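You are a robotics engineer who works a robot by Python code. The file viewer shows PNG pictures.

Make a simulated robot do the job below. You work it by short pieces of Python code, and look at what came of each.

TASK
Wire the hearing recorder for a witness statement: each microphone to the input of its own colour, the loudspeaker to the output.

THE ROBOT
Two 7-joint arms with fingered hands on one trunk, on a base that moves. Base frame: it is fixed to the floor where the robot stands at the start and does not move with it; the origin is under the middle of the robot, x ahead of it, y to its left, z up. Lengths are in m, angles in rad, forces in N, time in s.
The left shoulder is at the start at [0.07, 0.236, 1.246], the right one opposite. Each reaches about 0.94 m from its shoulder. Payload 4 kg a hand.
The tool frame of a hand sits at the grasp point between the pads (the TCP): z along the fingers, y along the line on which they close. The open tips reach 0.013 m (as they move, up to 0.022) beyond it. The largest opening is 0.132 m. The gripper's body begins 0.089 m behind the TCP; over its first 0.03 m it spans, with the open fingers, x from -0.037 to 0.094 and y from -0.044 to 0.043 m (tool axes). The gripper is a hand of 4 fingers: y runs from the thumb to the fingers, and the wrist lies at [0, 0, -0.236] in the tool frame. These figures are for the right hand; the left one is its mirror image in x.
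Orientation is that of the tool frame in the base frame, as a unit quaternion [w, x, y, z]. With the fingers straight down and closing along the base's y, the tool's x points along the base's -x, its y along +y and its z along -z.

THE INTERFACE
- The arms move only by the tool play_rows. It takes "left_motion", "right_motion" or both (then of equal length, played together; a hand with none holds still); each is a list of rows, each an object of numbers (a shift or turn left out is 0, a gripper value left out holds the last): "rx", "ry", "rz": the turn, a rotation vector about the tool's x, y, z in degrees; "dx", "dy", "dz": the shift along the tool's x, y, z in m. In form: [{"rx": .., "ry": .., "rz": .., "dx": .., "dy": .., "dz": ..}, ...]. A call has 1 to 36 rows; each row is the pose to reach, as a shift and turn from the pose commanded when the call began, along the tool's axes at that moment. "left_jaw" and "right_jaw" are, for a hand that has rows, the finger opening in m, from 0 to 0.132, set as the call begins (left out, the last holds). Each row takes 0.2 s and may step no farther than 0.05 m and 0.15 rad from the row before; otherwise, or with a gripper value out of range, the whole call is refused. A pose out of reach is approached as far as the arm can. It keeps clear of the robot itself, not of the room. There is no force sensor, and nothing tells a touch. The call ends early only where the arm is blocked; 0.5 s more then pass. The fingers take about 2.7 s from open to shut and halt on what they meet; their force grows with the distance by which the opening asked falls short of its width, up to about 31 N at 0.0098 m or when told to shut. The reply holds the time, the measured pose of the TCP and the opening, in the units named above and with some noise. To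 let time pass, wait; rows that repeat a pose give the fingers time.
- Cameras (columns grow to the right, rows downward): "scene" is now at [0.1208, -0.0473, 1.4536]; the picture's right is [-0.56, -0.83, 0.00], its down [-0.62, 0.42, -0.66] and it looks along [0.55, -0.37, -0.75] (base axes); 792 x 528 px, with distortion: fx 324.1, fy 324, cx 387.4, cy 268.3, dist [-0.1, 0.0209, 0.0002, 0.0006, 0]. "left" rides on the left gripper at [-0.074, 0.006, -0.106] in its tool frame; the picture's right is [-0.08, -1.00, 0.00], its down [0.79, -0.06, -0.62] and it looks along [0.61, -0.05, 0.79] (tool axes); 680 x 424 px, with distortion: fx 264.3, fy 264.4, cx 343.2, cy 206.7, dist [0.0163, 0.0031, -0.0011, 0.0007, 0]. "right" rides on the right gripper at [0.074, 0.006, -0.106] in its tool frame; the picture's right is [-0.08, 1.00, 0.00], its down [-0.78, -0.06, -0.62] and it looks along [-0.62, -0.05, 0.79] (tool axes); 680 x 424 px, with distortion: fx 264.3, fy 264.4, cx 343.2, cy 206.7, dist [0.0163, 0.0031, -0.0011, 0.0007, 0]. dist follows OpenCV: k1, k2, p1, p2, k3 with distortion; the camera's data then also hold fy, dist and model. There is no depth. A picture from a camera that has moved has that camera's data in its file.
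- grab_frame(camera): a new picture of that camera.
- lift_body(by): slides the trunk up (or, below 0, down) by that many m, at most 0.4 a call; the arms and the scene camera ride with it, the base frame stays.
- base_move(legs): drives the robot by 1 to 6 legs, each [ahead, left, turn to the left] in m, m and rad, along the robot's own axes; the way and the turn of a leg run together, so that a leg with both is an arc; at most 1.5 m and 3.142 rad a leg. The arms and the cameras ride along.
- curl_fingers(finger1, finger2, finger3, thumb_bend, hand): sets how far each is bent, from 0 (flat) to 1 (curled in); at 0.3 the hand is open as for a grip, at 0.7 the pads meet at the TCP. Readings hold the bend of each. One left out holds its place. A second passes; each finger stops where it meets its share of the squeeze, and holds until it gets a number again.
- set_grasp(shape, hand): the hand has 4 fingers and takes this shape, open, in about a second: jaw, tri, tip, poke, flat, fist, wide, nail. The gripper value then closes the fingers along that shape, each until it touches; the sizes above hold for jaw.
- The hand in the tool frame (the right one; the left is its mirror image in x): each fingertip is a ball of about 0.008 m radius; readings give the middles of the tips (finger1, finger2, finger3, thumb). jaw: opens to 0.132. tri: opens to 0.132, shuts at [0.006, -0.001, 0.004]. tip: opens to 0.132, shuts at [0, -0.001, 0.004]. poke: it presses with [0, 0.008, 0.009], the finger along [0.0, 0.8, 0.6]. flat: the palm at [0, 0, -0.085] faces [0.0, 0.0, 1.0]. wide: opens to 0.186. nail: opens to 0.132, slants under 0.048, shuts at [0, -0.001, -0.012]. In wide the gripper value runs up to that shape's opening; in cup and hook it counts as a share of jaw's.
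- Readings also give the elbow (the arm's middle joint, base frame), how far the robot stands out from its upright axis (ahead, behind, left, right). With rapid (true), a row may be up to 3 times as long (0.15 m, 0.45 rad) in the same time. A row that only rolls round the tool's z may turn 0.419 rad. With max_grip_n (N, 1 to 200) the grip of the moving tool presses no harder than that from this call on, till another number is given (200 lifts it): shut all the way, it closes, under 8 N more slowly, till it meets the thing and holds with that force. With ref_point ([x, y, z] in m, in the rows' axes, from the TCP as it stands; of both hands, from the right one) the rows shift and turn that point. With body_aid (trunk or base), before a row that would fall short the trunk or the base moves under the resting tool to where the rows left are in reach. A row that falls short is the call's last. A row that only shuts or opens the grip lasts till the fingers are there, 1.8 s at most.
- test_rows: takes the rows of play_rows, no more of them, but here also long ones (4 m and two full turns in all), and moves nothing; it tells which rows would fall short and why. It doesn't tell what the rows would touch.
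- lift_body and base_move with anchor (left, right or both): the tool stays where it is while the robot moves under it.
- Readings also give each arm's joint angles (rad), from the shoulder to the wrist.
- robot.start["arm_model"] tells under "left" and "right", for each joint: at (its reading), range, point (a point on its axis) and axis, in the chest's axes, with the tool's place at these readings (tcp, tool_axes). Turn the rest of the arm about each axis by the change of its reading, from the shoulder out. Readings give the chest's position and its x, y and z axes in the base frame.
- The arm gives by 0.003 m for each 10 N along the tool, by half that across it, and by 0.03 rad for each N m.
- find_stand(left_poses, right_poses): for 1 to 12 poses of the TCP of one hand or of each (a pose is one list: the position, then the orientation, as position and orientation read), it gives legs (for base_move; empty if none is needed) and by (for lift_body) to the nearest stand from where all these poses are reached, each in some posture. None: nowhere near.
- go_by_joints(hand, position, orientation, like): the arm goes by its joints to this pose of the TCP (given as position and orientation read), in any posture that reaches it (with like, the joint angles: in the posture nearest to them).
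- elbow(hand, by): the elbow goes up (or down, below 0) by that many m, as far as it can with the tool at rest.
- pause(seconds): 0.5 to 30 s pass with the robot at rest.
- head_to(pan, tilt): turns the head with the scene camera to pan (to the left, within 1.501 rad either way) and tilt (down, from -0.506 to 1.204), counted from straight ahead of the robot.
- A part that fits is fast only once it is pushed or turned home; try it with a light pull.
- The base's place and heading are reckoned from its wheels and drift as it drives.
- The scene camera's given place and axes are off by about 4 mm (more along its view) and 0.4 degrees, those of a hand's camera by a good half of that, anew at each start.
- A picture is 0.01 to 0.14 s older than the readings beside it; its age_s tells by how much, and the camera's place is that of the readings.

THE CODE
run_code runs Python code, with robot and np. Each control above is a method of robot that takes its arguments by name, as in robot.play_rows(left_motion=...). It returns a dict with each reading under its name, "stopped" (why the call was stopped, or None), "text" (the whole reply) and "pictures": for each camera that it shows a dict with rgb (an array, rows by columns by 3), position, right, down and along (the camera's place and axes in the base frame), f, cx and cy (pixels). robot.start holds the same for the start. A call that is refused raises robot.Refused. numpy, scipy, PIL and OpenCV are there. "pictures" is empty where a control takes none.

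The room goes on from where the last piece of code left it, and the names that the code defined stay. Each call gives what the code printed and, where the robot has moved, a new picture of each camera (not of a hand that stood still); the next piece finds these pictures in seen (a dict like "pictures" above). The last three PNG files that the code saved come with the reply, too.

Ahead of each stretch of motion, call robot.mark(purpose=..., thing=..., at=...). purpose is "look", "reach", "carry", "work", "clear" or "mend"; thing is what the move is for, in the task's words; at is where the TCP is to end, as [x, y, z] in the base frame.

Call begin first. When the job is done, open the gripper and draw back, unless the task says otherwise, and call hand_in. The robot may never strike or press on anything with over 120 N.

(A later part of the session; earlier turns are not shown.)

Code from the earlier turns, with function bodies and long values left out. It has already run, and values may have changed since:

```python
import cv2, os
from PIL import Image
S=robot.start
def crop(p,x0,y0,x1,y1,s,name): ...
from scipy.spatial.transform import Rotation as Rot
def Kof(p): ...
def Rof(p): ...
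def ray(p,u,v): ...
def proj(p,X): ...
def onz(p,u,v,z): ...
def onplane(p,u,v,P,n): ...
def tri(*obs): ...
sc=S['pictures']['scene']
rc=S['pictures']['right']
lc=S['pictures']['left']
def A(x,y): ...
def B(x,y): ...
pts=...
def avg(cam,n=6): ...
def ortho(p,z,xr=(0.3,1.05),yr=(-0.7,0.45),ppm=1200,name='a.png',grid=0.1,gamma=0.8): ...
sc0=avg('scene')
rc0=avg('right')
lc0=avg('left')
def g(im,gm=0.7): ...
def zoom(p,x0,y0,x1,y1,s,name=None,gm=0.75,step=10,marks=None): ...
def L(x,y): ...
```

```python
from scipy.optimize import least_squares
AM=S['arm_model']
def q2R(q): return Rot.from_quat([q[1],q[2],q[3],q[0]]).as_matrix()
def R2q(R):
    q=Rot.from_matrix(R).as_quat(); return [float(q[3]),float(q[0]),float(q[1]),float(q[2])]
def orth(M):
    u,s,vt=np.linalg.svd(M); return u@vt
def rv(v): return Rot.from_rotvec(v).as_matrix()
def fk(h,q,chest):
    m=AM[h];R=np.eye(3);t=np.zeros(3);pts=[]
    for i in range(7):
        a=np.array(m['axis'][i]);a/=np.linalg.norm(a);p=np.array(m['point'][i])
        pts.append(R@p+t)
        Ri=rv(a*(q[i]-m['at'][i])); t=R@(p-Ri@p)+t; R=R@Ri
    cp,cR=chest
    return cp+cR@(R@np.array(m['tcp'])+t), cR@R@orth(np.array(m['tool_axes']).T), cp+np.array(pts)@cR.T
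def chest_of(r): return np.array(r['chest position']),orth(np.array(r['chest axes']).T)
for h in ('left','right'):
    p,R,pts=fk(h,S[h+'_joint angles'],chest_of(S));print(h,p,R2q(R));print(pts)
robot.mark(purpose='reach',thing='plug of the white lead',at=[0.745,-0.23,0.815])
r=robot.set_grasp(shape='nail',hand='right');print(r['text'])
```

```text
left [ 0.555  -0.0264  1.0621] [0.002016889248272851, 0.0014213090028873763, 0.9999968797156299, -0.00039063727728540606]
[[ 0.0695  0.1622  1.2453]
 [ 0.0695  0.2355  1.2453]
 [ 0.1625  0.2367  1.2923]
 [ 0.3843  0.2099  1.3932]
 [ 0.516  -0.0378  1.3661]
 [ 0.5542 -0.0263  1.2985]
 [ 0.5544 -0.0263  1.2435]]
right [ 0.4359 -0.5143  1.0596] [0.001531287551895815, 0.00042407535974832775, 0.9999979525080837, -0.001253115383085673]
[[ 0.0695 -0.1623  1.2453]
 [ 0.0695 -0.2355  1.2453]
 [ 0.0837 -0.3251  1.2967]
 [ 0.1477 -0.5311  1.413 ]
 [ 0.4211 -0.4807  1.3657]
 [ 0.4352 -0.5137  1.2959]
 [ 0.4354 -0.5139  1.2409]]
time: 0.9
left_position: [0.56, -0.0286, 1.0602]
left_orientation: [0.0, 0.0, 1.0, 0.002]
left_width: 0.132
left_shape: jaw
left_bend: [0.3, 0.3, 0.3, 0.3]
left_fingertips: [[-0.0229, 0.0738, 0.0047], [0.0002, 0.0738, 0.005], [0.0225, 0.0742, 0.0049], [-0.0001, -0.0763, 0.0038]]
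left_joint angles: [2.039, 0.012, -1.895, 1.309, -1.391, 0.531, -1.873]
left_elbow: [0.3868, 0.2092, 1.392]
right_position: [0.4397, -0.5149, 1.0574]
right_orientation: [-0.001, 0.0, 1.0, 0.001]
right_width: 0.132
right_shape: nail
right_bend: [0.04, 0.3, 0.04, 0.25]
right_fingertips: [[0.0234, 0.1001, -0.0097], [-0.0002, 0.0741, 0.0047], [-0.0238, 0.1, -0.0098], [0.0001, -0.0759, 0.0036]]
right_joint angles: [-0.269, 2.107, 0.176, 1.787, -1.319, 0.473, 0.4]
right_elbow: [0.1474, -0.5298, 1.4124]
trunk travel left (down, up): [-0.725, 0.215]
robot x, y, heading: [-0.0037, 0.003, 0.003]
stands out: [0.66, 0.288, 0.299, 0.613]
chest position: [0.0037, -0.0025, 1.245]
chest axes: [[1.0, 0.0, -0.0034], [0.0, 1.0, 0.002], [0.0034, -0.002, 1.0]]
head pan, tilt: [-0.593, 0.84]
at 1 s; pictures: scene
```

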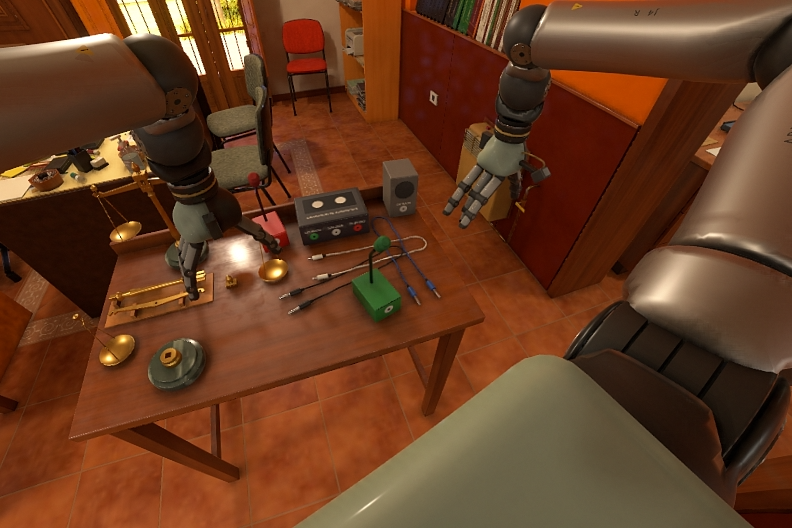

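```python
D=np.radians
Z=np.array([0,0,1.])
def HR(psi,t,rho=0,hand='right'):
    psi,t,rho=D(psi),D(t),D(rho)
    d=np.array([np.cos(psi),np.sin(psi),0]);l=np.cross(Z,d)
    z=-np.cos(t)*Z+np.sin(t)*d; x=-np.cos(t)*d-np.sin(t)*Z
    R=np.array([x,l,z]).T
    if hand=='left': R=R@np.diag([-1,-1,1])
    return rv(d*rho)@R
def ik(h,p,R,chest,q0,w=0.02):
    rg=np.array(AM[h]['range']);mid=rg.mean(1);hw=(rg[:,1]-rg[:,0])/2
    def f(q):
        P,RR,_=fk(h,q,chest)
        return np.r_[(P-p)*10,Rot.from_matrix(RR@R.T).as_rotvec()*3,w*((q-mid)/hw)**3]
    s=least_squares(f,np.clip(q0,rg[:,0]+.02,rg[:,1]-.02),bounds=(rg[:,0]+.01,rg[:,1]-.01))
    P,RR,pts=fk(h,s.x,chest)
    return s.x,np.linalg.norm(P-p),np.linalg.norm(Rot.from_matrix(RR@R.T).as_rotvec()),pts
poses={'Wf pick':([0.742,-0.232,0.81],75,25,5),'Wn pick':([0.668,-0.212,0.81],75,25,5),'Kf pick':([0.662,-0.137,0.81],88,25,5),'Kn pick':([0.61,-0.137,0.81],90,25,5),
'BL pick':([0.497,-0.375,0.81],171,20,5),'BR pick':([0.488,-0.427,0.81],174,20,5),
'out':([0.76,-0.307,0.83],-16,25,35),'redin':([0.742,-0.368,0.83],-16,25,35),'grin':([0.778,-0.245,0.83],-16,25,35),'spk':([0.742,-0.53,0.83],-17,25,10),
'gmic':([0.455,-0.288,0.83],0,20,30),'gmic0':([0.415,-0.288,0.83],0,20,30),'rmic':([0.815,-0.155,0.83],0,25,35)}
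cp,cR=chest_of(S)
q0=np.array(S['right_joint angles'])
for off in ([0,0,0],[0.10,0,0],[0.14,0,0],[0.14,-0.05,0.05]):
    print(off)
    for k,(p,ps,t,ro) in poses.items():
        qq=q0.copy();qq[6]-=D(ps)
        q,e,er,pts=ik('right',np.array(p),HR(ps,t,ro),(cp+off,cR),qq)
        print('%8s'%k,q.round(2),'%.3f %.3f'%(e,er),pts[3].round(2))
print(robot.find_stand(right_poses=[list(p)+R2q(HR(ps,t,ro)) for k,(p,ps,t,ro) in poses.items() if k!='gmic'])['text'])
```

```text
[0, 0, 0]
 Wf pick [-1.14  2.56  0.4   1.45 -0.14  0.5  -0.14] 0.118 0.181 [ 0.35 -0.42  1.34]
 Wn pick [-1.14  2.56  0.39  1.56 -0.15  0.46 -0.13] 0.081 0.117 [ 0.35 -0.42  1.34]
 Kf pick [-1.14  2.56  0.51  1.64 -0.24  0.44 -0.3 ] 0.108 0.167 [ 0.35 -0.41  1.34]
 Kn pick [-1.14  2.56  0.5   1.7  -0.25  0.42 -0.33] 0.084 0.128 [ 0.35 -0.42  1.34]
 BL pick [-1.14  2.56  0.34  1.59 -0.77  0.56 -2.1 ] 0.031 0.088 [ 0.35 -0.42  1.34]
 BR pick [-1.14  2.56  0.24  1.53 -0.74  0.6  -2.22] 0.024 0.067 [ 0.35 -0.42  1.34]
     out [-1.14  2.56  0.19  1.48  0.2   0.1   1.52] 0.074 0.063 [ 0.35 -0.42  1.34]
   redin [-1.14  2.56  0.05  1.43  0.32  0.14  1.55] 0.062 0.079 [ 0.35 -0.43  1.34]
    grin [-1.14  2.56  0.32  1.54  0.09  0.05  1.51] 0.095 0.045 [ 0.35 -0.42  1.34]
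     spk [-1.14  2.53  0.    1.26  0.03  0.24  1.31] 0.064 0.055 [ 0.34 -0.44  1.33]
    gmic [-0.95  2.03  0.11  2.08 -0.06  0.02  0.75] 0.000 0.000 [ 0.22 -0.55  1.31]
   gmic0 [ 0.26  1.52 -0.82  2.17 -0.55 -0.07  0.52] 0.000 0.000 [ 0.1  -0.58  1.21]
    rmic [-1.14  2.56  0.45  1.54  0.04  0.16  1.3 ] 0.148 0.098 [ 0.35 -0.42  1.34]
[0.1, 0, 0]
 Wf pick [-1.14  2.56  0.34  1.56 -0.12  0.47 -0.14] 0.062 0.091 [ 0.45 -0.42  1.34]
 Wn pick [-1.14  2.56  0.33  1.7  -0.11  0.39 -0.13] 0.031 0.039 [ 0.45 -0.42  1.34]
 Kf pick [-1.14  2.56  0.48  1.78 -0.24  0.37 -0.29] 0.061 0.086 [ 0.45 -0.42  1.34]
 Kn pick [-1.14  2.56  0.45  1.87 -0.24  0.32 -0.31] 0.043 0.056 [ 0.45 -0.42  1.34]
 BL pick [-1.14  2.51  0.32  1.78 -0.79  0.44 -2.03] 0.000 0.000 [ 0.44 -0.43  1.34]
 BR pick [-1.13  2.4   0.3   1.74 -0.87  0.41 -2.23] 0.000 0.000 [ 0.42 -0.46  1.33]
     out [-1.14  2.56  0.05  1.64  0.36 -0.02  1.48] 0.022 0.028 [ 0.45 -0.43  1.34]
   redin [-1.14  2.42  0.02  1.59  0.39  0.08  1.37] 0.016 0.022 [ 0.42 -0.46  1.33]
    grin [-1.14  2.56  0.22  1.69  0.19 -0.07  1.48] 0.038 0.026 [ 0.45 -0.42  1.34]
     spk [-1.14  2.4   0.01  1.37  0.04  0.19  1.18] 0.004 0.003 [ 0.42 -0.47  1.32]
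    gmic [ 0.23  1.68 -1.    2.3  -0.32 -0.09  0.47] 0.000 0.000 [ 0.18 -0.58  1.26]
   gmic0 [ 0.18  1.77 -1.11  2.38 -0.16 -0.11  0.4 ] 0.000 0.000 [ 0.18 -0.58  1.29]
    rmic [-1.14  2.56  0.39  1.67  0.09  0.09  1.29] 0.088 0.049 [ 0.45 -0.42  1.34]
[0.14, 0, 0]
 Wf pick [-1.14  2.56  0.31  1.62 -0.1   0.45 -0.14] 0.042 0.058 [ 0.49 -0.42  1.34]
 Wn pick [-1.14  2.56  0.29  1.77 -0.08  0.34 -0.13] 0.014 0.016 [ 0.49 -0.42  1.34]
 Kf pick [-1.14  2.56  0.46  1.85 -0.23  0.32 -0.28] 0.046 0.059 [ 0.49 -0.42  1.34]
 Kn pick [-1.14  2.56  0.43  1.95 -0.22  0.26 -0.3 ] 0.030 0.035 [ 0.49 -0.42  1.34]
 BL pick [-1.13  2.39  0.36  1.91 -0.87  0.33 -2.04] 0.000 0.000 [ 0.46 -0.46  1.33]
 BR pick [-1.07  2.33  0.25  1.87 -0.87  0.32 -2.21] 0.000 0.000 [ 0.44 -0.48  1.34]
     out [-1.14  2.53  0.    1.72  0.42 -0.07  1.41] 0.008 0.012 [ 0.48 -0.44  1.33]
   redin [-1.14  2.33  0.02  1.67  0.39  0.06  1.26] 0.001 0.001 [ 0.44 -0.49  1.32]
    grin [-1.14  2.56  0.16  1.77  0.26 -0.14  1.45] 0.021 0.019 [ 0.49 -0.42  1.34]
     spk [-1.08  2.18  0.19  1.49 -0.2   0.11  0.93] 0.000 0.000 [ 0.4  -0.52  1.31]
    gmic [ 0.18  1.77 -1.11  2.38 -0.16 -0.11  0.4 ] 0.000 0.000 [ 0.22 -0.58  1.29]
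   gmic0 [ 0.1   1.84 -1.21  2.44  0.   -0.12  0.3 ] 0.000 0.000 [ 0.21 -0.58  1.31]
    rmic [-1.14  2.56  0.36  1.73  0.12  0.05  1.28] 0.067 0.036 [ 0.49 -0.42  1.34]
[0.14, -0.05, 0.05]
 Wf pick [-1.14  2.56  0.34  1.74 -0.1   0.3  -0.12] 0.092 0.095 [ 0.49 -0.47  1.39]
 Wn pick [-1.14  2.56  0.32  1.88 -0.09  0.19 -0.11] 0.070 0.055 [ 0.49 -0.47  1.39]
 Kf pick [-1.14  2.56  0.45  1.94 -0.19  0.21 -0.26] 0.104 0.103 [ 0.49 -0.47  1.39]
 Kn pick [-1.14  2.56  0.43  2.02 -0.18  0.16 -0.28] 0.091 0.080 [ 0.49 -0.47  1.39]
 BL pick [-1.14  2.56  0.23  1.97 -0.58  0.28 -1.86] 0.026 0.055 [ 0.49 -0.47  1.39]
 BR pick [-1.14  2.56  0.12  1.92 -0.54  0.29 -1.98] 0.016 0.031 [ 0.49 -0.47  1.39]
     out [-1.14  2.56  0.09  1.81  0.29 -0.17  1.43] 0.054 0.057 [ 0.49 -0.48  1.39]
   redin [-1.14  2.47  0.    1.78  0.38 -0.1   1.35] 0.043 0.055 [ 0.47 -0.5   1.38]
    grin [-1.14  2.56  0.24  1.85  0.16 -0.2   1.46] 0.076 0.048 [ 0.49 -0.47  1.39]
     spk [-1.14  2.41  0.    1.58  0.04 -0.02  1.18] 0.018 0.004 [ 0.46 -0.52  1.37]
    gmic [ 0.08  1.53 -1.06  2.32 -0.2  -0.29  0.33] 0.000 0.000 [ 0.23 -0.63  1.25]
   gmic0 [ 0.02  1.59 -1.16  2.38 -0.03 -0.31  0.23] 0.000 0.000 [ 0.22 -0.63  1.27]
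    rmic [-1.14  2.56  0.39  1.81  0.08 -0.03  1.28] 0.125 0.039 [ 0.49 -0.47  1.39]
legs: [[0.15, 0.0, 0.0]]
by: 0.0
at 1 s; pictures: scene
```

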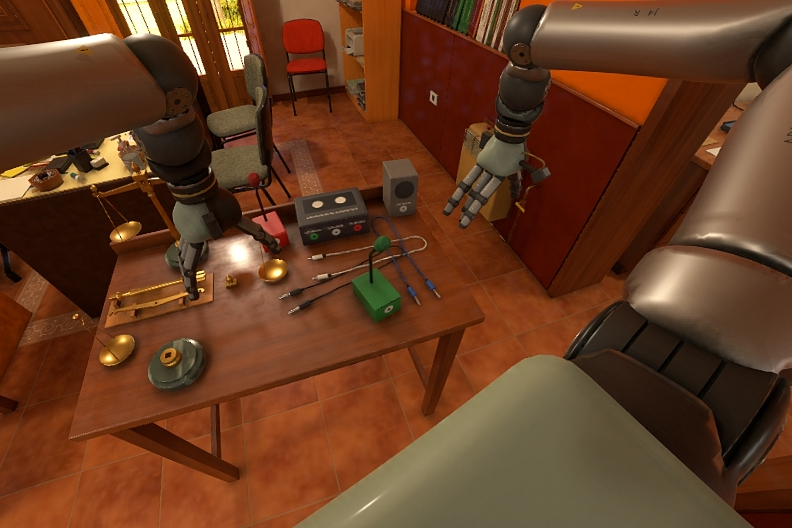

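```python
for off in ([0,0,0],[0.12,0,0],[0.15,0,0.0],[0.15,0,0.06]):
    print(off)
    for k,(p,ps,t,ro) in poses.items():
        qq=np.array([1.2,0.8,-1.4,1.2,-0.8,0.3,0.0]);qq[6]-=D(ps)*0.7
        q,e,er,pts=ik('right',np.array(p),HR(ps,t,ro),(cp+off,cR),qq)
        print('%8s'%k,q.round(2),'%.3f %.3f'%(e,er),pts[3].round(2),pts[4].round(2))
```

```text
[0, 0, 0]
 Wf pick [ 1.36  0.18 -2.56  0.22 -0.27  1.19 -0.25] 0.001 0.003 [ 0.4  -0.28  1.15] [ 0.67 -0.31  1.06]
 Wn pick [ 1.43  0.51 -1.84  0.89 -0.99  0.5  -0.8 ] 0.000 0.000 [ 0.38 -0.38  1.19] [ 0.64 -0.31  1.1 ]
 Kf pick [ 1.45  0.32 -1.95  0.78 -1.    0.62 -0.91] 0.000 0.000 [ 0.4  -0.32  1.19] [ 0.66 -0.23  1.1 ]
 Kn pick [ 1.44  0.51 -1.85  1.14 -1.    0.43 -0.84] 0.000 0.000 [ 0.38 -0.38  1.2 ] [ 0.61 -0.24  1.1 ]
 BL pick [ 1.7   0.62 -2.37  1.27 -1.22  0.5  -2.38] 0.000 0.000 [ 0.37 -0.42  1.26] [ 0.58 -0.34  1.1 ]
 BR pick [ 1.7   0.68 -2.4   1.24 -1.24  0.47 -2.54] 0.000 0.000 [ 0.35 -0.44  1.26] [ 0.58 -0.38  1.1 ]
     out [ 1.07  0.77 -1.22  1.03 -0.73  0.06  0.5 ] 0.000 0.000 [ 0.31 -0.45  1.13] [ 0.59 -0.42  1.07]
   redin [ 1.07  0.86 -1.24  1.   -0.73  0.16  0.46] 0.000 0.000 [ 0.29 -0.48  1.13] [ 0.57 -0.48  1.07]
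    grin [ 1.08  0.65 -1.2   1.   -0.73 -0.03  0.53] 0.000 0.000 [ 0.33 -0.42  1.12] [ 0.61 -0.37  1.06]
     spk [ 1.33  0.73 -1.59  0.55 -0.86  0.16  0.21] 0.000 0.000 [ 0.34 -0.44  1.18] [ 0.6  -0.53  1.11]
    gmic [ 0.45  1.41 -0.9   2.06 -0.67 -0.05  0.52] 0.000 0.000 [ 0.12 -0.57  1.18] [ 0.35 -0.44  1.08]
   gmic0 [ 0.26  1.52 -0.82  2.17 -0.55 -0.07  0.52] 0.000 0.000 [ 0.1  -0.58  1.21] [ 0.31 -0.44  1.08]
    rmic [ 1.32  0.28 -1.78  0.48 -0.57  0.52  0.61] 0.000 0.000 [ 0.4  -0.3   1.16] [ 0.67 -0.28  1.07]
[0.12, 0, 0]
 Wf pick [ 1.4   0.71 -1.78  1.18 -0.99  0.37 -0.76] 0.000 0.000 [ 0.47 -0.44  1.19] [ 0.72 -0.34  1.1 ]
 Wn pick [ 1.33  0.89 -1.69  1.56 -0.97  0.19 -0.62] 0.000 0.000 [ 0.43 -0.48  1.18] [ 0.65 -0.34  1.1 ]
 Kf pick [ 1.39  0.7  -1.77  1.51 -0.98  0.24 -0.69] 0.000 0.000 [ 0.47 -0.44  1.19] [ 0.67 -0.26  1.1 ]
 Kn pick [ 1.36  0.8  -1.74  1.71 -0.98  0.15 -0.66] 0.000 0.000 [ 0.45 -0.46  1.18] [ 0.63 -0.26  1.1 ]
 BL pick [ 1.73  0.95 -2.27  1.79 -1.27  0.21 -2.2 ] 0.000 0.000 [ 0.41 -0.5   1.26] [ 0.6  -0.35  1.11]
 BR pick [ 1.74  1.04 -2.29  1.74 -1.31  0.18 -2.38] 0.000 0.000 [ 0.39 -0.52  1.26] [ 0.59 -0.4   1.11]
     out [ 0.78  1.08 -1.05  1.6  -0.65 -0.11  0.64] 0.000 0.000 [ 0.33 -0.53  1.12] [ 0.59 -0.44  1.06]
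   redin [ 0.72  1.19 -1.02  1.57 -0.63  0.01  0.58] 0.000 0.000 [ 0.3  -0.55  1.14] [ 0.57 -0.49  1.06]
    grin [ 0.84  0.96 -1.09  1.6  -0.67 -0.23  0.69] 0.000 0.000 [ 0.36 -0.5   1.11] [ 0.61 -0.38  1.06]
     spk [ 1.07  1.2  -1.3   1.33 -0.86 -0.12  0.37] 0.000 0.000 [ 0.33 -0.55  1.18] [ 0.6  -0.55  1.11]
    gmic [ 0.21  1.73 -1.06  2.34 -0.24 -0.1   0.44] 0.000 0.000 [ 0.2  -0.58  1.28] [ 0.35 -0.44  1.08]
   gmic0 [ 0.14  1.81 -1.16  2.41 -0.08 -0.12  0.36] 0.000 0.000 [ 0.19 -0.58  1.3 ] [ 0.31 -0.44  1.08]
    rmic [ 1.05  0.73 -1.27  1.34 -0.74 -0.03  0.52] 0.000 0.000 [ 0.44 -0.45  1.11] [ 0.68 -0.32  1.06]
[0.15, 0, 0.0]
 Wf pick [ 1.38  0.8  -1.74  1.34 -0.98  0.3  -0.71] 0.000 0.000 [ 0.48 -0.46  1.19] [ 0.72 -0.35  1.1 ]
 Wn pick [ 1.3   0.96 -1.66  1.68 -0.97  0.13 -0.59] 0.000 0.000 [ 0.44 -0.5   1.18] [ 0.65 -0.34  1.1 ]
 Kf pick [ 1.37  0.77 -1.75  1.64 -0.98  0.17 -0.65] 0.000 0.000 [ 0.48 -0.45  1.19] [ 0.67 -0.26  1.1 ]
 Kn pick [ 1.33  0.85 -1.72  1.82 -0.98  0.09 -0.63] 0.000 0.000 [ 0.46 -0.48  1.18] [ 0.63 -0.27  1.1 ]
 BL pick [ 1.72  1.02 -2.25  1.89 -1.29  0.15 -2.16] 0.000 0.000 [ 0.42 -0.52  1.26] [ 0.6  -0.36  1.11]
 BR pick [ 1.73  1.12 -2.27  1.84 -1.33  0.11 -2.36] 0.000 0.000 [ 0.39 -0.54  1.25] [ 0.59 -0.41  1.11]
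     out [ 0.69  1.15 -0.99  1.71 -0.63 -0.14  0.65] 0.000 0.000 [ 0.34 -0.54  1.13] [ 0.59 -0.44  1.06]
   redin [ 0.6   1.26 -0.94  1.68 -0.6  -0.01  0.6 ] 0.000 0.000 [ 0.31 -0.56  1.15] [ 0.57 -0.49  1.06]
    grin [ 0.76  1.02 -1.05  1.71 -0.65 -0.26  0.7 ] 0.000 0.000 [ 0.37 -0.52  1.11] [ 0.61 -0.38  1.06]
     spk [ 0.98  1.29 -1.24  1.45 -0.85 -0.14  0.39] 0.000 0.000 [ 0.33 -0.56  1.18] [ 0.6  -0.55  1.11]
    gmic [ 0.16  1.79 -1.13  2.39 -0.12 -0.11  0.38] 0.000 0.000 [ 0.23 -0.58  1.29] [ 0.35 -0.44  1.08]
   gmic0 [ 0.07  1.86 -1.23  2.45  0.04 -0.12  0.27] 0.000 0.000 [ 0.22 -0.58  1.32] [ 0.31 -0.44  1.08]
    rmic [ 0.99  0.8  -1.24  1.48 -0.73 -0.09  0.55] 0.000 0.000 [ 0.45 -0.46  1.11] [ 0.69 -0.32  1.06]
[0.15, 0, 0.06]
 Wf pick [ 1.24  0.73 -1.67  1.2  -0.95  0.27 -0.82] 0.000 0.000 [ 0.48 -0.45  1.21] [ 0.72 -0.35  1.1 ]
 Wn pick [ 1.13  0.9  -1.58  1.56 -0.92  0.09 -0.71] 0.000 0.000 [ 0.44 -0.49  1.2 ] [ 0.65 -0.34  1.1 ]
 Kf pick [ 1.21  0.72 -1.69  1.51 -0.95  0.12 -0.77] 0.000 0.000 [ 0.48 -0.44  1.2 ] [ 0.68 -0.26  1.1 ]
 Kn pick [ 1.16  0.81 -1.66  1.7  -0.95  0.03 -0.75] 0.000 0.000 [ 0.46 -0.47  1.2 ] [ 0.63 -0.27  1.1 ]
 BL pick [ 1.5   0.98 -2.15  1.76 -1.23  0.07 -2.22] 0.000 0.000 [ 0.43 -0.51  1.27] [ 0.6  -0.36  1.11]
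 BR pick [ 1.5   1.08 -2.15  1.72 -1.25  0.05 -2.4 ] 0.000 0.000 [ 0.4  -0.53  1.27] [ 0.6  -0.41  1.11]
     out [ 0.55  1.05 -0.93  1.58 -0.56 -0.14  0.51] 0.000 0.000 [ 0.34 -0.52  1.15] [ 0.59 -0.44  1.06]
   redin [ 0.49  1.15 -0.89  1.55 -0.54 -0.    0.48] 0.000 0.000 [ 0.31 -0.54  1.17] [ 0.57 -0.49  1.06]
    grin [ 0.61  0.93 -0.96  1.59 -0.59 -0.26  0.54] 0.000 0.000 [ 0.36 -0.5   1.13] [ 0.61 -0.38  1.06]
     spk [ 0.79  1.2  -1.13  1.34 -0.75 -0.16  0.3 ] 0.000 0.000 [ 0.34 -0.55  1.21] [ 0.6  -0.55  1.11]
    gmic [ 0.06  1.63 -1.12  2.25 -0.09 -0.13  0.28] 0.000 0.000 [ 0.23 -0.58  1.3 ] [ 0.35 -0.44  1.08]
   gmic0 [-0.01  1.68 -1.21  2.3   0.06 -0.14  0.2 ] 0.000 0.000 [ 0.23 -0.58  1.31] [ 0.31 -0.45  1.08]
    rmic [ 0.86  0.72 -1.16  1.34 -0.68 -0.08  0.4 ] 0.000 0.000 [ 0.44 -0.44  1.13] [ 0.68 -0.32  1.06]
at 1 s; pictures: none, as the robot has not moved
```

```python
from scipy.interpolate import PchipInterpolator, CubicSpline
last=r
LOG=[]
def pose(h='right',rr=None):
    rr=rr or last
    return np.array(rr[h+'_position']),q2R(rr[h+'_orientation'])
def params(R,hand='right',near=0):
    # psi,t,rho of an orientation
    def f(a): return Rot.from_matrix(HR(*a,hand=hand)@R.T).as_rotvec()
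    x=R[:,0]*(-1 if hand=='right' else 1)
    ps=np.degrees(np.arctan2(x[1],x[0])); ps+=360*round((near-ps)/360)
    return least_squares(f,[ps,10,0]).x
def rows_from(poses_,p0,R0):
    out=[]
    for p,R in poses_:
        d=R0.T@(p-p0);w=np.degrees(Rot.from_matrix(R0.T@R).as_rotvec())
        out.append(dict(dx=float(d[0]),dy=float(d[1]),dz=float(d[2]),rx=float(w[0]),ry=float(w[1]),rz=float(w[2])))
    return out
def plan(wps,h='right',v=0.035,w=0.135,near=0,start=None,n=None,ease=3):
    p0,R0=start or pose(h)
    a0=params(R0,h,near)
    W=np.array([np.r_[p0,a0]]+[np.array(x,float) for x in wps])
    seg=[max(np.linalg.norm(W[i+1,:3]-W[i,:3])/v,np.linalg.norm(np.radians(W[i+1,3:]-W[i,3:]))/w,1e-3) for i in range(len(W)-1)]
    s=np.r_[0,np.cumsum(seg)]
    f=PchipInterpolator(s,W) if len(W)>2 else (lambda x:W[0]+np.outer(np.atleast_1d(x)/s[-1],W[1]-W[0]))
    ss=np.linspace(0,s[-1],300);Q=f(ss);Rs=[HR(*q[3:],hand=h) for q in Q]
    c=np.r_[0,np.cumsum([max(np.linalg.norm(Q[i+1,:3]-Q[i,:3])/v,Rot.from_matrix(Rs[i].T@Rs[i+1]).magnitude()/w) for i in range(len(Q)-1)])]
    N=n or max(1,int(np.ceil(c[-1]))+ (ease if c[-1]>ease else int(c[-1])))
    k=np.arange(N);e=max(1,min(ease,N//2))
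    sp=np.minimum(1,np.minimum((k+1)/(e+1),(N-k)/(e+1)));u=np.cumsum(sp)/sp.sum()*c[-1]
    Q=f(np.interp(u,c,ss))
    ps=[(q[:3],HR(*q[3:],hand=h)) for q in Q]
    return rows_from(ps,p0,R0),ps
def brief(rr,h='right',near=0):
    p,R=pose(h,rr)
    print('t',rr['time'],'stopped',rr['stopped'],h,p,params(R,h,near).round(1),'w',rr[h+'_width'],'q',rr[h+'_joint angles'],'elbow',rr[h+'_elbow'],'chest',rr['chest position'])
    print('  tips',rr[h+'_fingertips'],rr[h+'_bend'])
def play(rows,h='right',jaw=None,near=0,**kw):
    global last
    a={h+'_motion':rows}
    if jaw is not None: a[h+'_jaw']=jaw
    rr=robot.play_rows(**a,**kw);last=rr;LOG.append(rr);brief(rr,h,near)
    t=rr['text'].split('\n')
    for l in t:
        if not any(l.startswith(k) for k in ('time','left_','right_','trunk','robot x','stands','chest','head')): print('  >',l)
    return rr
rows,ps=plan([[0.47,-0.47,1.0,110,8,0],[0.515,-0.395,0.90,171,20,0]])
print(len(rows))
print(robot.test_rows(right_motion=rows)['text'])
rows2,ps=plan([[0.47,-0.47,1.0,110,8,0],[0.515,-0.395,0.90,171,20,0],[0.497,-0.375,0.81,171,20,0]])
print(robot.test_rows(right_motion=rows2)['text'])
```

```text
26
every row is in reach
right fingertips at the last pose, as now bent (base frame): [[0.523, -0.498, 0.903], [0.501, -0.468, 0.896], [0.48, -0.491, 0.918], [0.525, -0.32, 0.897]]
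right hand would fall short: row 26, 27, 28, 29 (row 26: joint 1, 2 at its end (1 is at the shoulder); short by 0.023 m and 0.0 rad; another posture of the arm reaches the last pose; with body_aid the robot looks for a place from which the rows are in reach)
right fingertips at the last pose, as now bent (base frame): [[0.505, -0.478, 0.813], [0.483, -0.448, 0.806], [0.463, -0.471, 0.828], [0.507, -0.3, 0.807]]
at 1 s; pictures: scene
```

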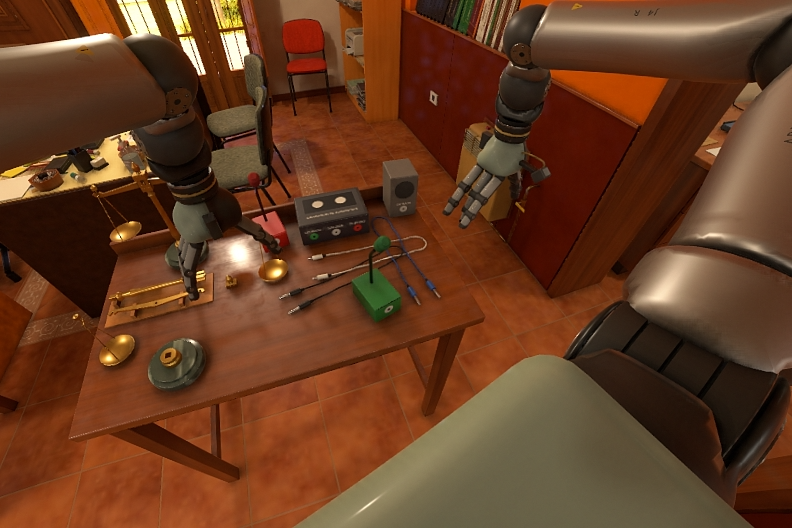

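```python
ch=chest_of(last)
tp=np.array([0.52,-0.44,0.95]);tR=HR(171,18,0)
q1,e,er,pts=ik('right',tp,tR,ch,np.array([1.7,0.62,-2.37,1.27,-1.22,0.5,-2.38]));print(q1,e,er,pts[3])
q0=np.array(last['right_joint angles'])
for s in np.linspace(0,1,11):
    P,R,pts=fk('right',q0+(q1-q0)*s,ch);print(round(s,1),P.round(3),R[:,2].round(2),pts[3].round(2),pts[4].round(2))
# room on the right: floor points of the cabinet
for uv in [(553,297),(497,235),(620,268),(400,120)]: print(uv,onz(sc0,*uv,0))
```

```text
[ 2.0259  0.6693 -2.5556  1.2251 -1.3445  0.7327 -2.6455] 2.4950188880936384e-05 0.00011126081569752545 [ 0.3353 -0.4374  1.3462]
0.0 [ 0.436 -0.514  1.059] [ 0.  0. -1.] [ 0.15 -0.53  1.41] [ 0.42 -0.48  1.37]
0.1 [ 0.397 -0.549  1.025] [ 0.02  0.14 -0.99] [ 0.11 -0.56  1.37] [ 0.38 -0.56  1.33]
0.2 [ 0.371 -0.549  0.975] [ 0.02  0.3  -0.95] [ 0.08 -0.57  1.32] [ 0.36 -0.6   1.28]
0.3 [ 0.363 -0.519  0.922] [ 0.01  0.45 -0.89] [ 0.09 -0.58  1.27] [ 0.36 -0.62  1.21]
0.4 [ 0.369 -0.47   0.879] [-0.03  0.57 -0.82] [ 0.11 -0.58  1.23] [ 0.38 -0.61  1.15]
0.5 [ 0.384 -0.416  0.849] [-0.11  0.64 -0.76] [ 0.15 -0.57  1.2 ] [ 0.42 -0.57  1.11]
0.6 [ 0.401 -0.371  0.835] [-0.21  0.64 -0.74] [ 0.2  -0.55  1.19] [ 0.46 -0.53  1.09]
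0.7 [ 0.421 -0.346  0.834] [-0.3   0.58 -0.76] [ 0.25 -0.53  1.2 ] [ 0.5  -0.48  1.09]
0.8 [ 0.447 -0.35   0.847] [-0.36  0.45 -0.82] [ 0.29 -0.5   1.23] [ 0.54 -0.44  1.12]
0.9 [ 0.482 -0.383  0.882] [-0.36  0.27 -0.89] [ 0.32 -0.47  1.28] [ 0.57 -0.42  1.17]
1.0 [ 0.52 -0.44  0.95] [-0.31  0.05 -0.95] [ 0.34 -0.44  1.35] [ 0.59 -0.4   1.24]
(553, 297) [ 0.4832 -1.4303  0.    ]
(497, 235) [ 1.0297 -1.5451  0.    ]
(620, 268) [ 0.3735 -1.9899  0.    ]
(400, 120) [ 2.8458 -2.0436 -0.    ]
at 1 s; pictures: none, as the robot has not moved
```

```python
res=[]
for tp in ([0.42,-0.52,0.97],[0.45,-0.55,0.97],[0.42,-0.55,1.0],[0.40,-0.52,0.95],[0.45,-0.50,0.97]):
  for psi in (90,130):
    for t,ro in ((0,0),(10,0),(10,-15)):
      for w in (0.02,):
        q1,e,er,pts=ik('right',np.array(tp),HR(psi,t,ro),ch,np.array([1.5,0.9,-1.9,1.6,-1.22,0.5,-1.5]),w)
        Ps=np.array([fk('right',q0+(q1-q0)*s,ch)[0] for s in np.linspace(0,1,11)])
        lin=np.linspace(Ps[0],Ps[-1],11)
        print(tp,psi,t,ro,q1.round(2),'e %.3f'%e,'dev %.3f'%np.linalg.norm(Ps-lin,axis=1).max(),'minz %.3f maxy %.3f'%(Ps[:,2].min(),Ps[:,1].max()))
```

```text
[0.42, -0.52, 0.97] 90 0 0 [ 2.49  1.34 -2.56  1.78 -1.46  0.17 -1.22] e 0.008 dev 0.110 minz 0.917 maxy -0.479
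[0.42, -0.52, 0.97] 90 10 0 [ 2.5   1.38 -2.56  1.66 -1.46  0.31 -1.36] e 0.005 dev 0.110 minz 0.926 maxy -0.489
[0.42, -0.52, 0.97] 90 10 -15 [ 0.21  1.98 -0.54  1.95 -0.82  0.35 -1.22] e 0.000 dev 0.016 minz 0.970 maxy -0.514
[0.42, -0.52, 0.97] 130 0 0 [ 2.49  1.34 -2.56  1.78 -1.46  0.17 -1.91] e 0.008 dev 0.110 minz 0.917 maxy -0.479
[0.42, -0.52, 0.97] 130 10 0 [ 2.4   1.25 -2.56  1.6  -1.46  0.39 -2.04] e 0.006 dev 0.110 minz 0.908 maxy -0.468
[0.42, -0.52, 0.97] 130 10 -15 [ 2.56  1.49 -2.56  1.62 -1.46  0.36 -2.18] e 0.006 dev 0.117 minz 0.939 maxy -0.507
[0.45, -0.55, 0.97] 90 0 0 [ 2.36  1.29 -2.44  1.61 -1.46  0.19 -1.34] e 0.000 dev 0.114 minz 0.912 maxy -0.506
[0.45, -0.55, 0.97] 90 10 0 [ 2.3   1.31 -2.4   1.47 -1.46  0.36 -1.48] e 0.000 dev 0.112 minz 0.918 maxy -0.514
[0.45, -0.55, 0.97] 90 10 -15 [-0.    1.97 -0.36  1.78 -0.81  0.42 -1.27] e 0.000 dev 0.006 minz 0.970 maxy -0.514
[0.45, -0.55, 0.97] 130 0 0 [ 2.36  1.29 -2.44  1.61 -1.46  0.19 -2.04] e 0.000 dev 0.114 minz 0.912 maxy -0.506
[0.45, -0.55, 0.97] 130 10 0 [ 2.27  1.17 -2.5   1.39 -1.46  0.45 -2.17] e 0.000 dev 0.127 minz 0.894 maxy -0.489
[0.45, -0.55, 0.97] 130 10 -15 [ 2.23  1.41 -2.27  1.43 -1.46  0.41 -2.29] e 0.000 dev 0.112 minz 0.937 maxy -0.514
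[0.42, -0.55, 1.0] 90 0 0 [ 2.48  1.29 -2.56  1.64 -1.46  0.22 -1.32] e 0.030 dev 0.113 minz 0.918 maxy -0.494
[0.42, -0.55, 1.0] 90 10 0 [ 2.47  1.31 -2.56  1.51 -1.46  0.39 -1.46] e 0.027 dev 0.111 minz 0.924 maxy -0.501
[0.42, -0.55, 1.0] 90 10 -15 [ 0.22  2.03 -0.53  1.86 -0.85  0.45 -1.28] e 0.000 dev 0.010 minz 1.000 maxy -0.514
[0.42, -0.55, 1.0] 130 0 0 [ 2.48  1.29 -2.56  1.64 -1.46  0.22 -2.02] e 0.030 dev 0.113 minz 0.918 maxy -0.494
[0.42, -0.55, 1.0] 130 10 0 [ 2.38  1.2  -2.56  1.47 -1.46  0.43 -2.13] e 0.031 dev 0.120 minz 0.906 maxy -0.484
[0.42, -0.55, 1.0] 130 10 -15 [ 2.52  1.4  -2.56  1.47 -1.46  0.45 -2.27] e 0.025 dev 0.112 minz 0.938 maxy -0.514
[0.4, -0.52, 0.95] 90 0 0 [ 2.47  1.41 -2.56  1.83 -1.46  0.11 -1.21] e 0.012 dev 0.111 minz 0.910 maxy -0.489
[0.4, -0.52, 0.95] 90 10 0 [ 2.49  1.45 -2.56  1.7  -1.46  0.26 -1.36] e 0.010 dev 0.113 minz 0.918 maxy -0.499
[0.4, -0.52, 0.95] 90 10 -15 [ 0.33  1.97 -0.69  1.99 -0.8   0.3  -1.25] e 0.000 dev 0.023 minz 0.950 maxy -0.514
[0.4, -0.52, 0.95] 130 0 0 [ 2.47  1.41 -2.56  1.83 -1.46  0.11 -1.91] e 0.012 dev 0.111 minz 0.910 maxy -0.489
[0.4, -0.52, 0.95] 130 10 0 [ 2.39  1.32 -2.56  1.66 -1.46  0.33 -2.03] e 0.008 dev 0.108 minz 0.904 maxy -0.478
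[0.4, -0.52, 0.95] 130 10 -15 [-0.1   2.03 -0.39  1.8  -0.79  0.6  -1.94] e 0.000 dev 0.006 minz 0.950 maxy -0.514
[0.45, -0.5, 0.97] 90 0 0 [ 2.31  1.28 -2.37  1.75 -1.46  0.18 -1.17] e 0.000 dev 0.111 minz 0.919 maxy -0.467
[0.45, -0.5, 0.97] 90 10 0 [ 2.25  1.33 -2.29  1.63 -1.46  0.31 -1.31] e 0.000 dev 0.110 minz 0.929 maxy -0.481
[0.45, -0.5, 0.97] 90 10 -15 [ 0.01  1.96 -0.31  1.92 -0.83  0.33 -1.16] e 0.000 dev 0.011 minz 0.970 maxy -0.500
[0.45, -0.5, 0.97] 130 0 0 [ 2.31  1.28 -2.37  1.75 -1.46  0.18 -1.87] e 0.000 dev 0.111 minz 0.919 maxy -0.467
[0.45, -0.5, 0.97] 130 10 0 [ 2.26  1.18 -2.41  1.56 -1.46  0.4  -2.  ] e 0.000 dev 0.114 minz 0.908 maxy -0.454
[0.45, -0.5, 0.97] 130 10 -15 [ 2.06  1.45 -2.03  1.61 -1.46  0.34 -2.12] e 0.000 dev 0.110 minz 0.949 maxy -0.499
at 1 s; pictures: none, as the robot has not moved
```

```python
tp=np.array([0.49,-0.49,0.95]);tR=HR(150,12,0)
q1,e,er,pts=ik('right',tp,tR,ch,np.array([1.5,0.9,-1.9,1.6,-1.22,0.5,-2.0]));print(q1,e,er)
Ps=np.array([fk('right',q0+(q1-q0)*s,ch)[0] for s in np.linspace(0,1,11)]);print(Ps.min(0),Ps.max(0))
robot.mark(purpose='reach',thing='plug of the blue lead',at=[0.497,-0.375,0.812])
try:
    last=robot.go_by_joints(hand='right',position=tp.tolist(),orientation=R2q(tR),like=q1.tolist());brief(last,near=150)
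except robot.Refused as ex: print(ex)
```

```text
[ 2.111   0.964  -2.4572  1.3712 -1.3634  0.5301 -2.345 ] 1.8173255624144844e-05 5.4205840877487615e-05
[ 0.3648 -0.5657  0.8656] [ 0.49   -0.4207  1.0593]
t 7.2 stopped None right [ 0.4899 -0.4899  0.9493] [150.   12.2  -0.2] w 0.1319 q [2.115, 0.995, -2.417, 1.396, -1.396, 0.501, -2.346] elbow [0.2601, -0.5145, 1.3285] chest [0.0039, -0.0024, 1.2441]
  tips [[0.0232, 0.1031, -0.0122], [-0.0002, 0.0741, 0.0047], [-0.0223, 0.1027, -0.0122], [0.0001, -0.0759, 0.0036]] [0.01, 0.3, 0.01, 0.3]
at 7 s; pictures: scene, right
```

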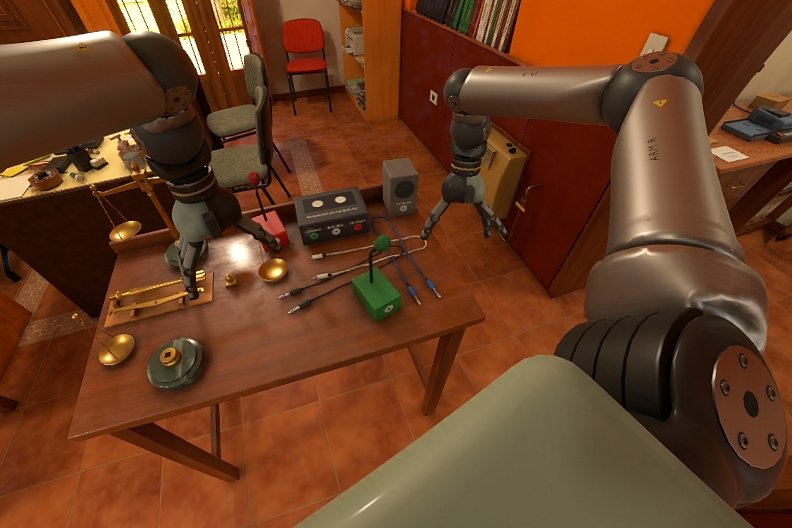

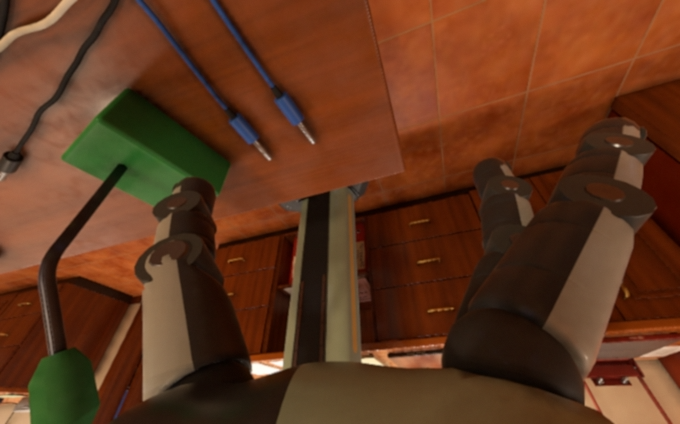

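```python
rc1=avg('right');pose1=pose();sc1=avg('scene')
zoom(rc1,200,70,330,180,8,'a.png')
zoom(rc0,390,55,480,135,11,'b.png')
zoom(sc1,405,105,525,250,7,'c.png')
```

```text
at 7 s; pictures: a.png, b.png, c.png
```

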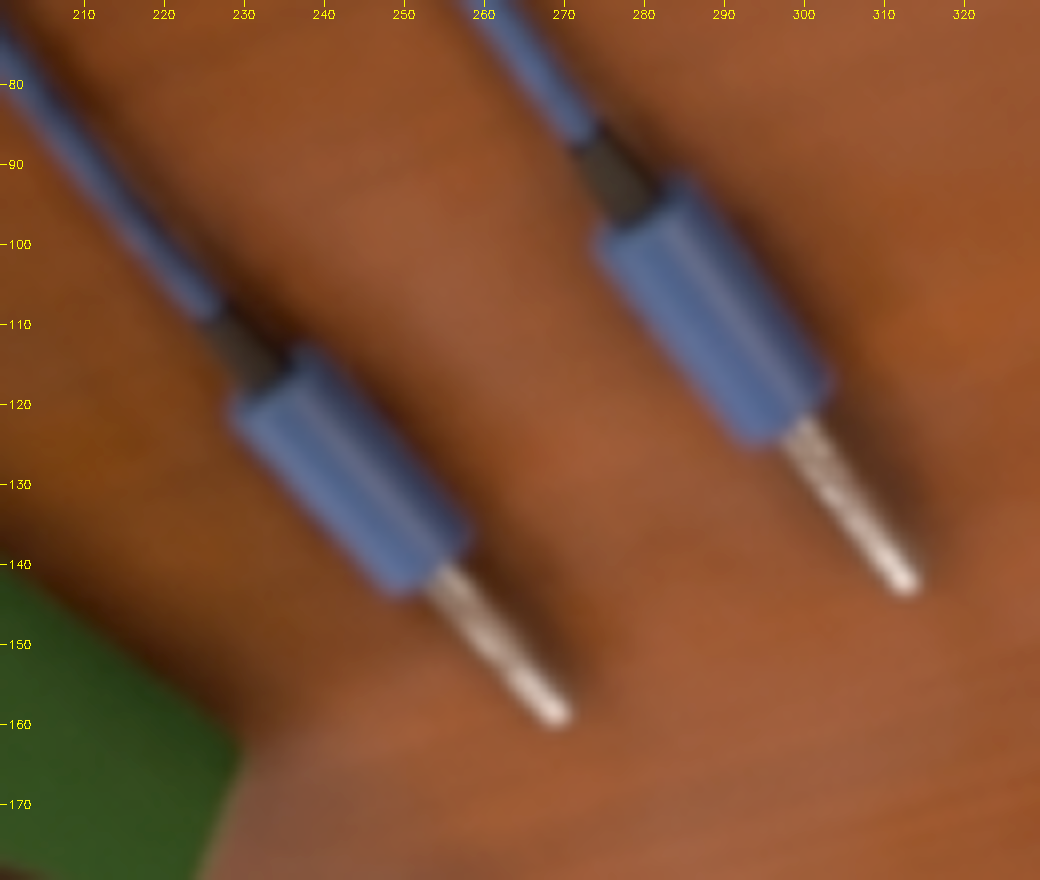

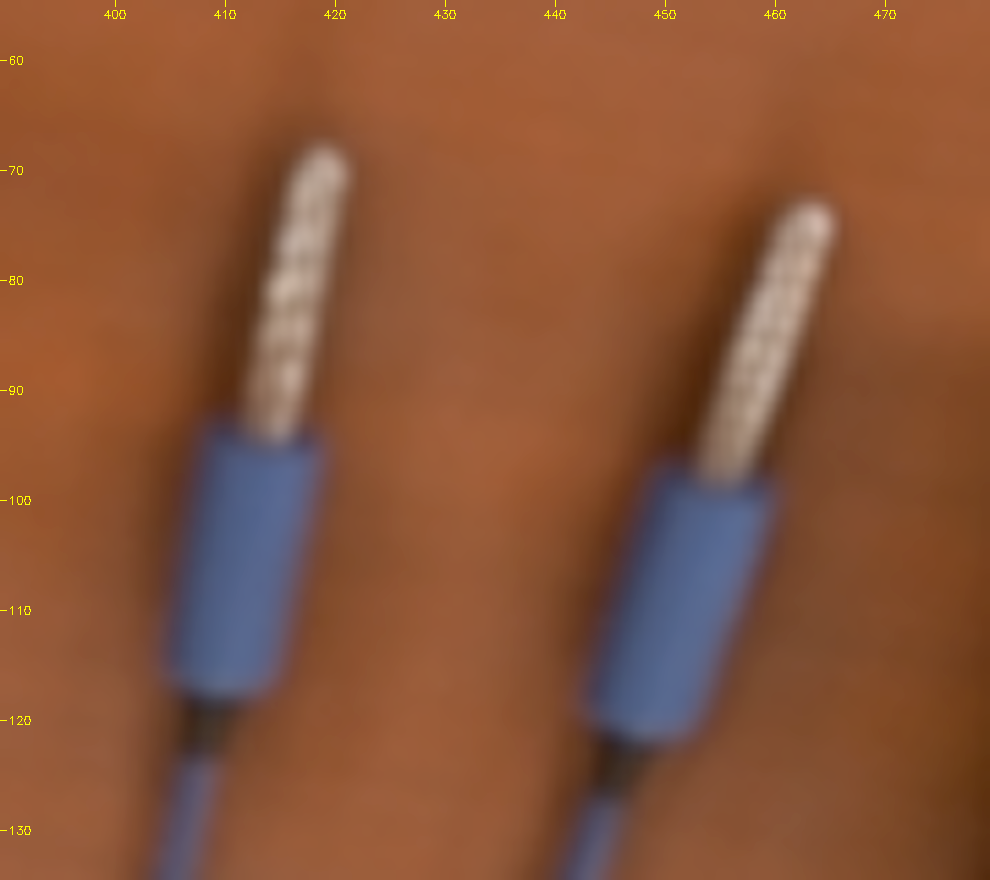

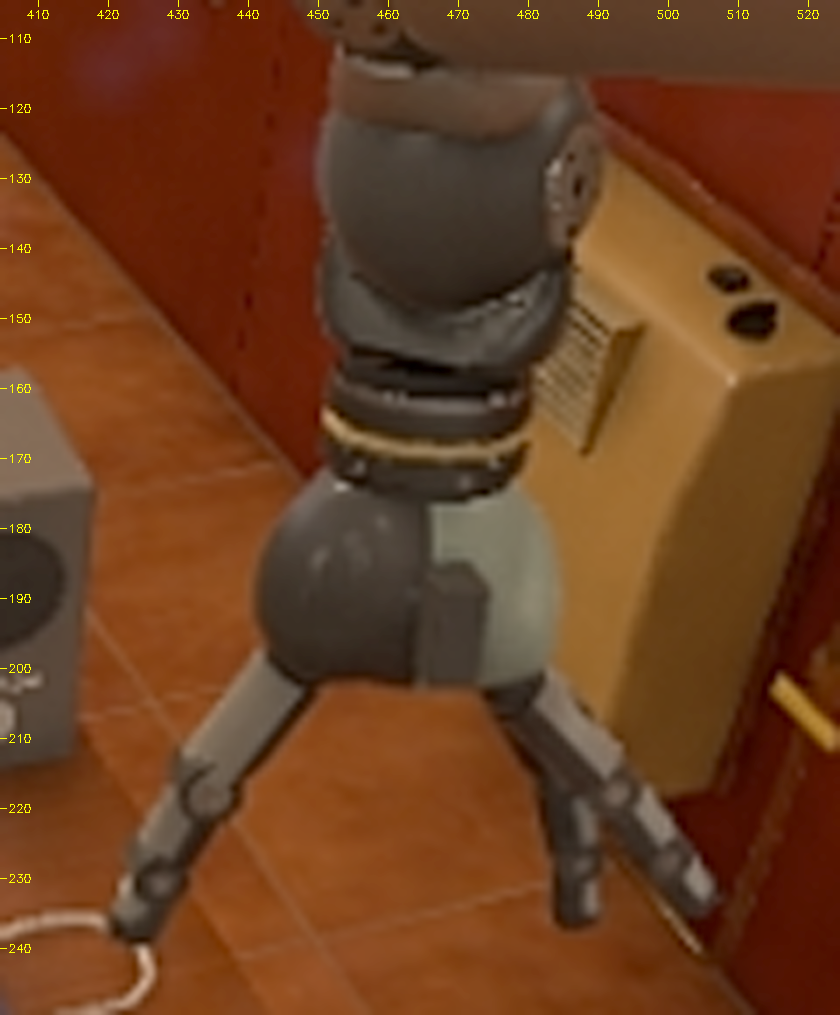

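```python
def ZP(p,x0,y0,s): return lambda x,y:(p,x0+(x+.5)/s-.5,y0+(y+.5)/s-.5)
a=ZP(rc1,200,70,8);b=ZP(rc0,390,55,11)
F={'L tip':(a(556,712),b(809,223)),'L front':(a(432,565),b(714,475)),'L back':(a(268,378),b(643,715)),'L relief':(a(212,314),b(608,795)),
'R tip':(a(905,581),b(322,168)),'R front':(a(788,415),b(266,432)),'R back':(a(640,208),b(222,672)),'R relief':(a(586,140),b(203,755))}
X={}
for k,v in F.items(): X[k]=tri(*v)[0];print(k,*tri(*v))
for s in 'LR':
    d=X[s+' tip']-X[s+' relief'];print(s,np.degrees(np.arctan2(d[1],d[0])),np.linalg.norm(X[s+' tip']-X[s+' front']),np.linalg.norm(X[s+' back']-X[s+' front']),np.linalg.norm(X[s+' back']-X[s+' relief']))
print('dia',np.linalg.norm(onz(*a(600,245),0.808)-onz(*a(692,180),0.808)),np.linalg.norm(onz(*b(185,550),0.808)-onz(*b(305,565),0.808)),np.linalg.norm(onz(*b(256,330),0.808)-onz(*b(316,338),0.808)))
print('mic bottom FR',tri((rc1,229.5,163),B(620,138)))
print('table corner',tri((rc1,402.5,172.5),(lc0,480+323/3,678/3)))
for P,c in ((pose1,rc1),(pose('right',S),rc0)):
    print(P[1].T@(c['position']-P[0]));print(P[1].T@Rof(c))
```

```text
L tip [ 0.4526 -0.3667  0.8042] [0.001, 0.001]
L front [ 0.4792 -0.372   0.8043] [0.0012, 0.0012]
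L back [ 0.5081 -0.3748  0.802 ] [0.0009, 0.0009]
L relief [ 0.5176 -0.3779  0.8038] [0.0012, 0.0012]
R tip [ 0.4422 -0.4214  0.8047] [0.0011, 0.0011]
R front [ 0.4695 -0.4252  0.8048] [0.001, 0.001]
R back [ 0.4981 -0.4276  0.8022] [0.0008, 0.0008]
R relief [ 0.5077 -0.4295  0.8044] [0.0009, 0.0009]
L 170.20577572725688 0.027101655166714284 0.029215876377420662 0.01008455781847651
R 172.97303787342713 0.027602753712612286 0.02879744489527401 0.009962508519665488
dia 0.013896829625567358 0.014612797168227616 0.0069887045245181365
mic bottom FR (array([ 0.4709, -0.3191,  0.7977]), [0.0011, 0.0011])
table corner (array([ 0.346 , -0.4807,  0.807 ]), [0.0026, 0.0026])
[ 0.0725  0.0059 -0.1061]
[[-0.0773 -0.7857 -0.6138]
 [ 0.997  -0.0599 -0.0489]
 [ 0.0016 -0.6157  0.7879]]
[ 0.0746  0.0053 -0.1045]
[[-0.077  -0.7831 -0.6171]
 [ 0.997  -0.0619 -0.0459]
 [-0.0023 -0.6188  0.7855]]
at 7 s; pictures: none, as the robot has not moved
```

```python
rows,ps=plan([[0.515,-0.383,0.868,170,20,0]],near=150,n=11)
print(robot.test_rows(right_motion=rows)['text'].split('\n')[0])
play(rows,jaw=0.025,near=170)
```

```text
every row is in reach
t 9.9 stopped None right [ 0.5146 -0.3835  0.8684] [169.7  19.7   0.4] w 0.0252 q [1.829, 0.668, -2.374, 1.286, -1.285, 0.593, -2.452] elbow [0.3529, -0.4361, 1.2953] chest [0.0054, -0.0019, 1.2432]
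  tips [[0.0236, 0.1017, -0.0113], [-0.0006, 0.0179, -0.0115], [-0.0229, 0.1017, -0.0117], [0.0003, -0.0234, -0.0118]] [0.01, 0.7, 0.01, 0.51]
  > right joints allow a turn about the tool's z of: [5.411, -0.524]
at 10 s; pictures: scene, right
```

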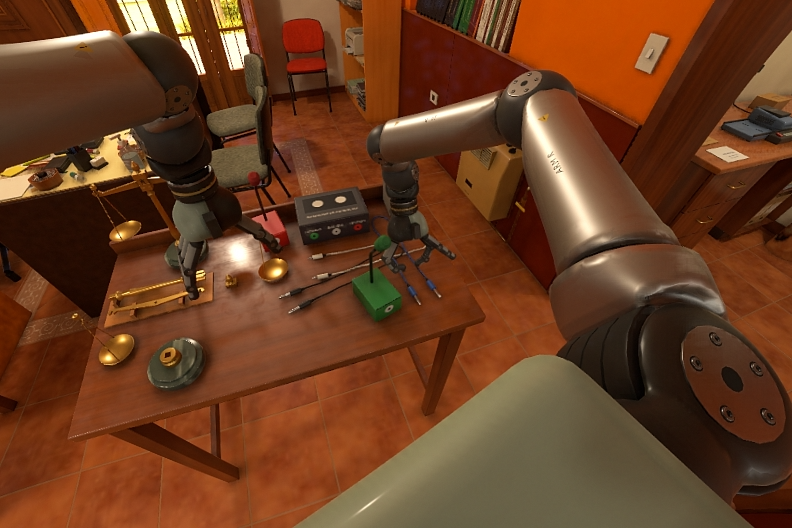

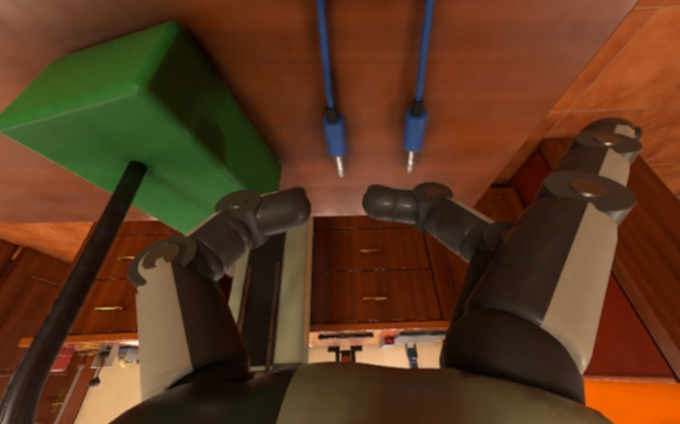

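```python
rc2=avg('right');pose2=pose();sc2=avg('scene')
zoom(rc2,120,90,520,300,3,'a.png',step=20)
zoom(sc2,350,170,470,320,7,'b.png')
def intool(c,P,u,v,x=0.0):
    X=onplane(c,u,v,P[0]+P[1][:,0]*x,P[1][:,0]);return P[1].T@(X-P[0])
for n,u,v,x in [('thumb tip end',310,205,0),('thumb DIP cap',240,202,0.011),('thumb PIP cap',162,257,0.013),('PIP outer',128,272,0.012),('DIP outer',216,205,0.01),('tip outer',298,187,0.0),('finger tip end',363,202,0),('finger DIP cap',432,192,0.009),('finger PIP',497,232,0.01),('prox outer',143,400,0.01)]:
    print(n,intool(rc2,pose2,u,v,x))
print(pose2[1].T@(rc2['position']-pose2[0]));print(pose2[1].T@Rof(rc2))
tips=np.array(last['right_fingertips'])
print(proj(rc2,pose2[0]+tips@pose2[1].T))
print(proj(rc2,[X['L tip'],X['L back'],X['R tip']]))
```

```text
thumb tip end [ 0.     -0.0169 -0.0099]
thumb DIP cap [ 0.011  -0.043  -0.0195]
thumb PIP cap [ 0.013  -0.0579 -0.0495]
PIP outer [ 0.012  -0.0665 -0.0539]
DIP outer [ 0.01   -0.0535 -0.0192]
tip outer [ 0.     -0.0246  0.0057]
finger tip end [ 0.      0.0074 -0.01  ]
finger DIP cap [ 0.009  0.035 -0.018]
finger PIP [ 0.01    0.0487 -0.0434]
prox outer [ 0.01   -0.0425 -0.0865]
[ 0.0728  0.004  -0.1057]
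[[-0.0763 -0.7845 -0.6154]
 [ 0.9971 -0.0595 -0.0478]
 [ 0.0009 -0.6172  0.7868]]
[[617.5693 137.3885]
 [386.6906 203.6389]
 [562.252  230.0608]
 [295.2016 207.9399]]
[[341.6381 172.6399]
 [331.8776 114.3858]
 [410.3905 168.566 ]]
at 10 s; pictures: a.png, b.png
```

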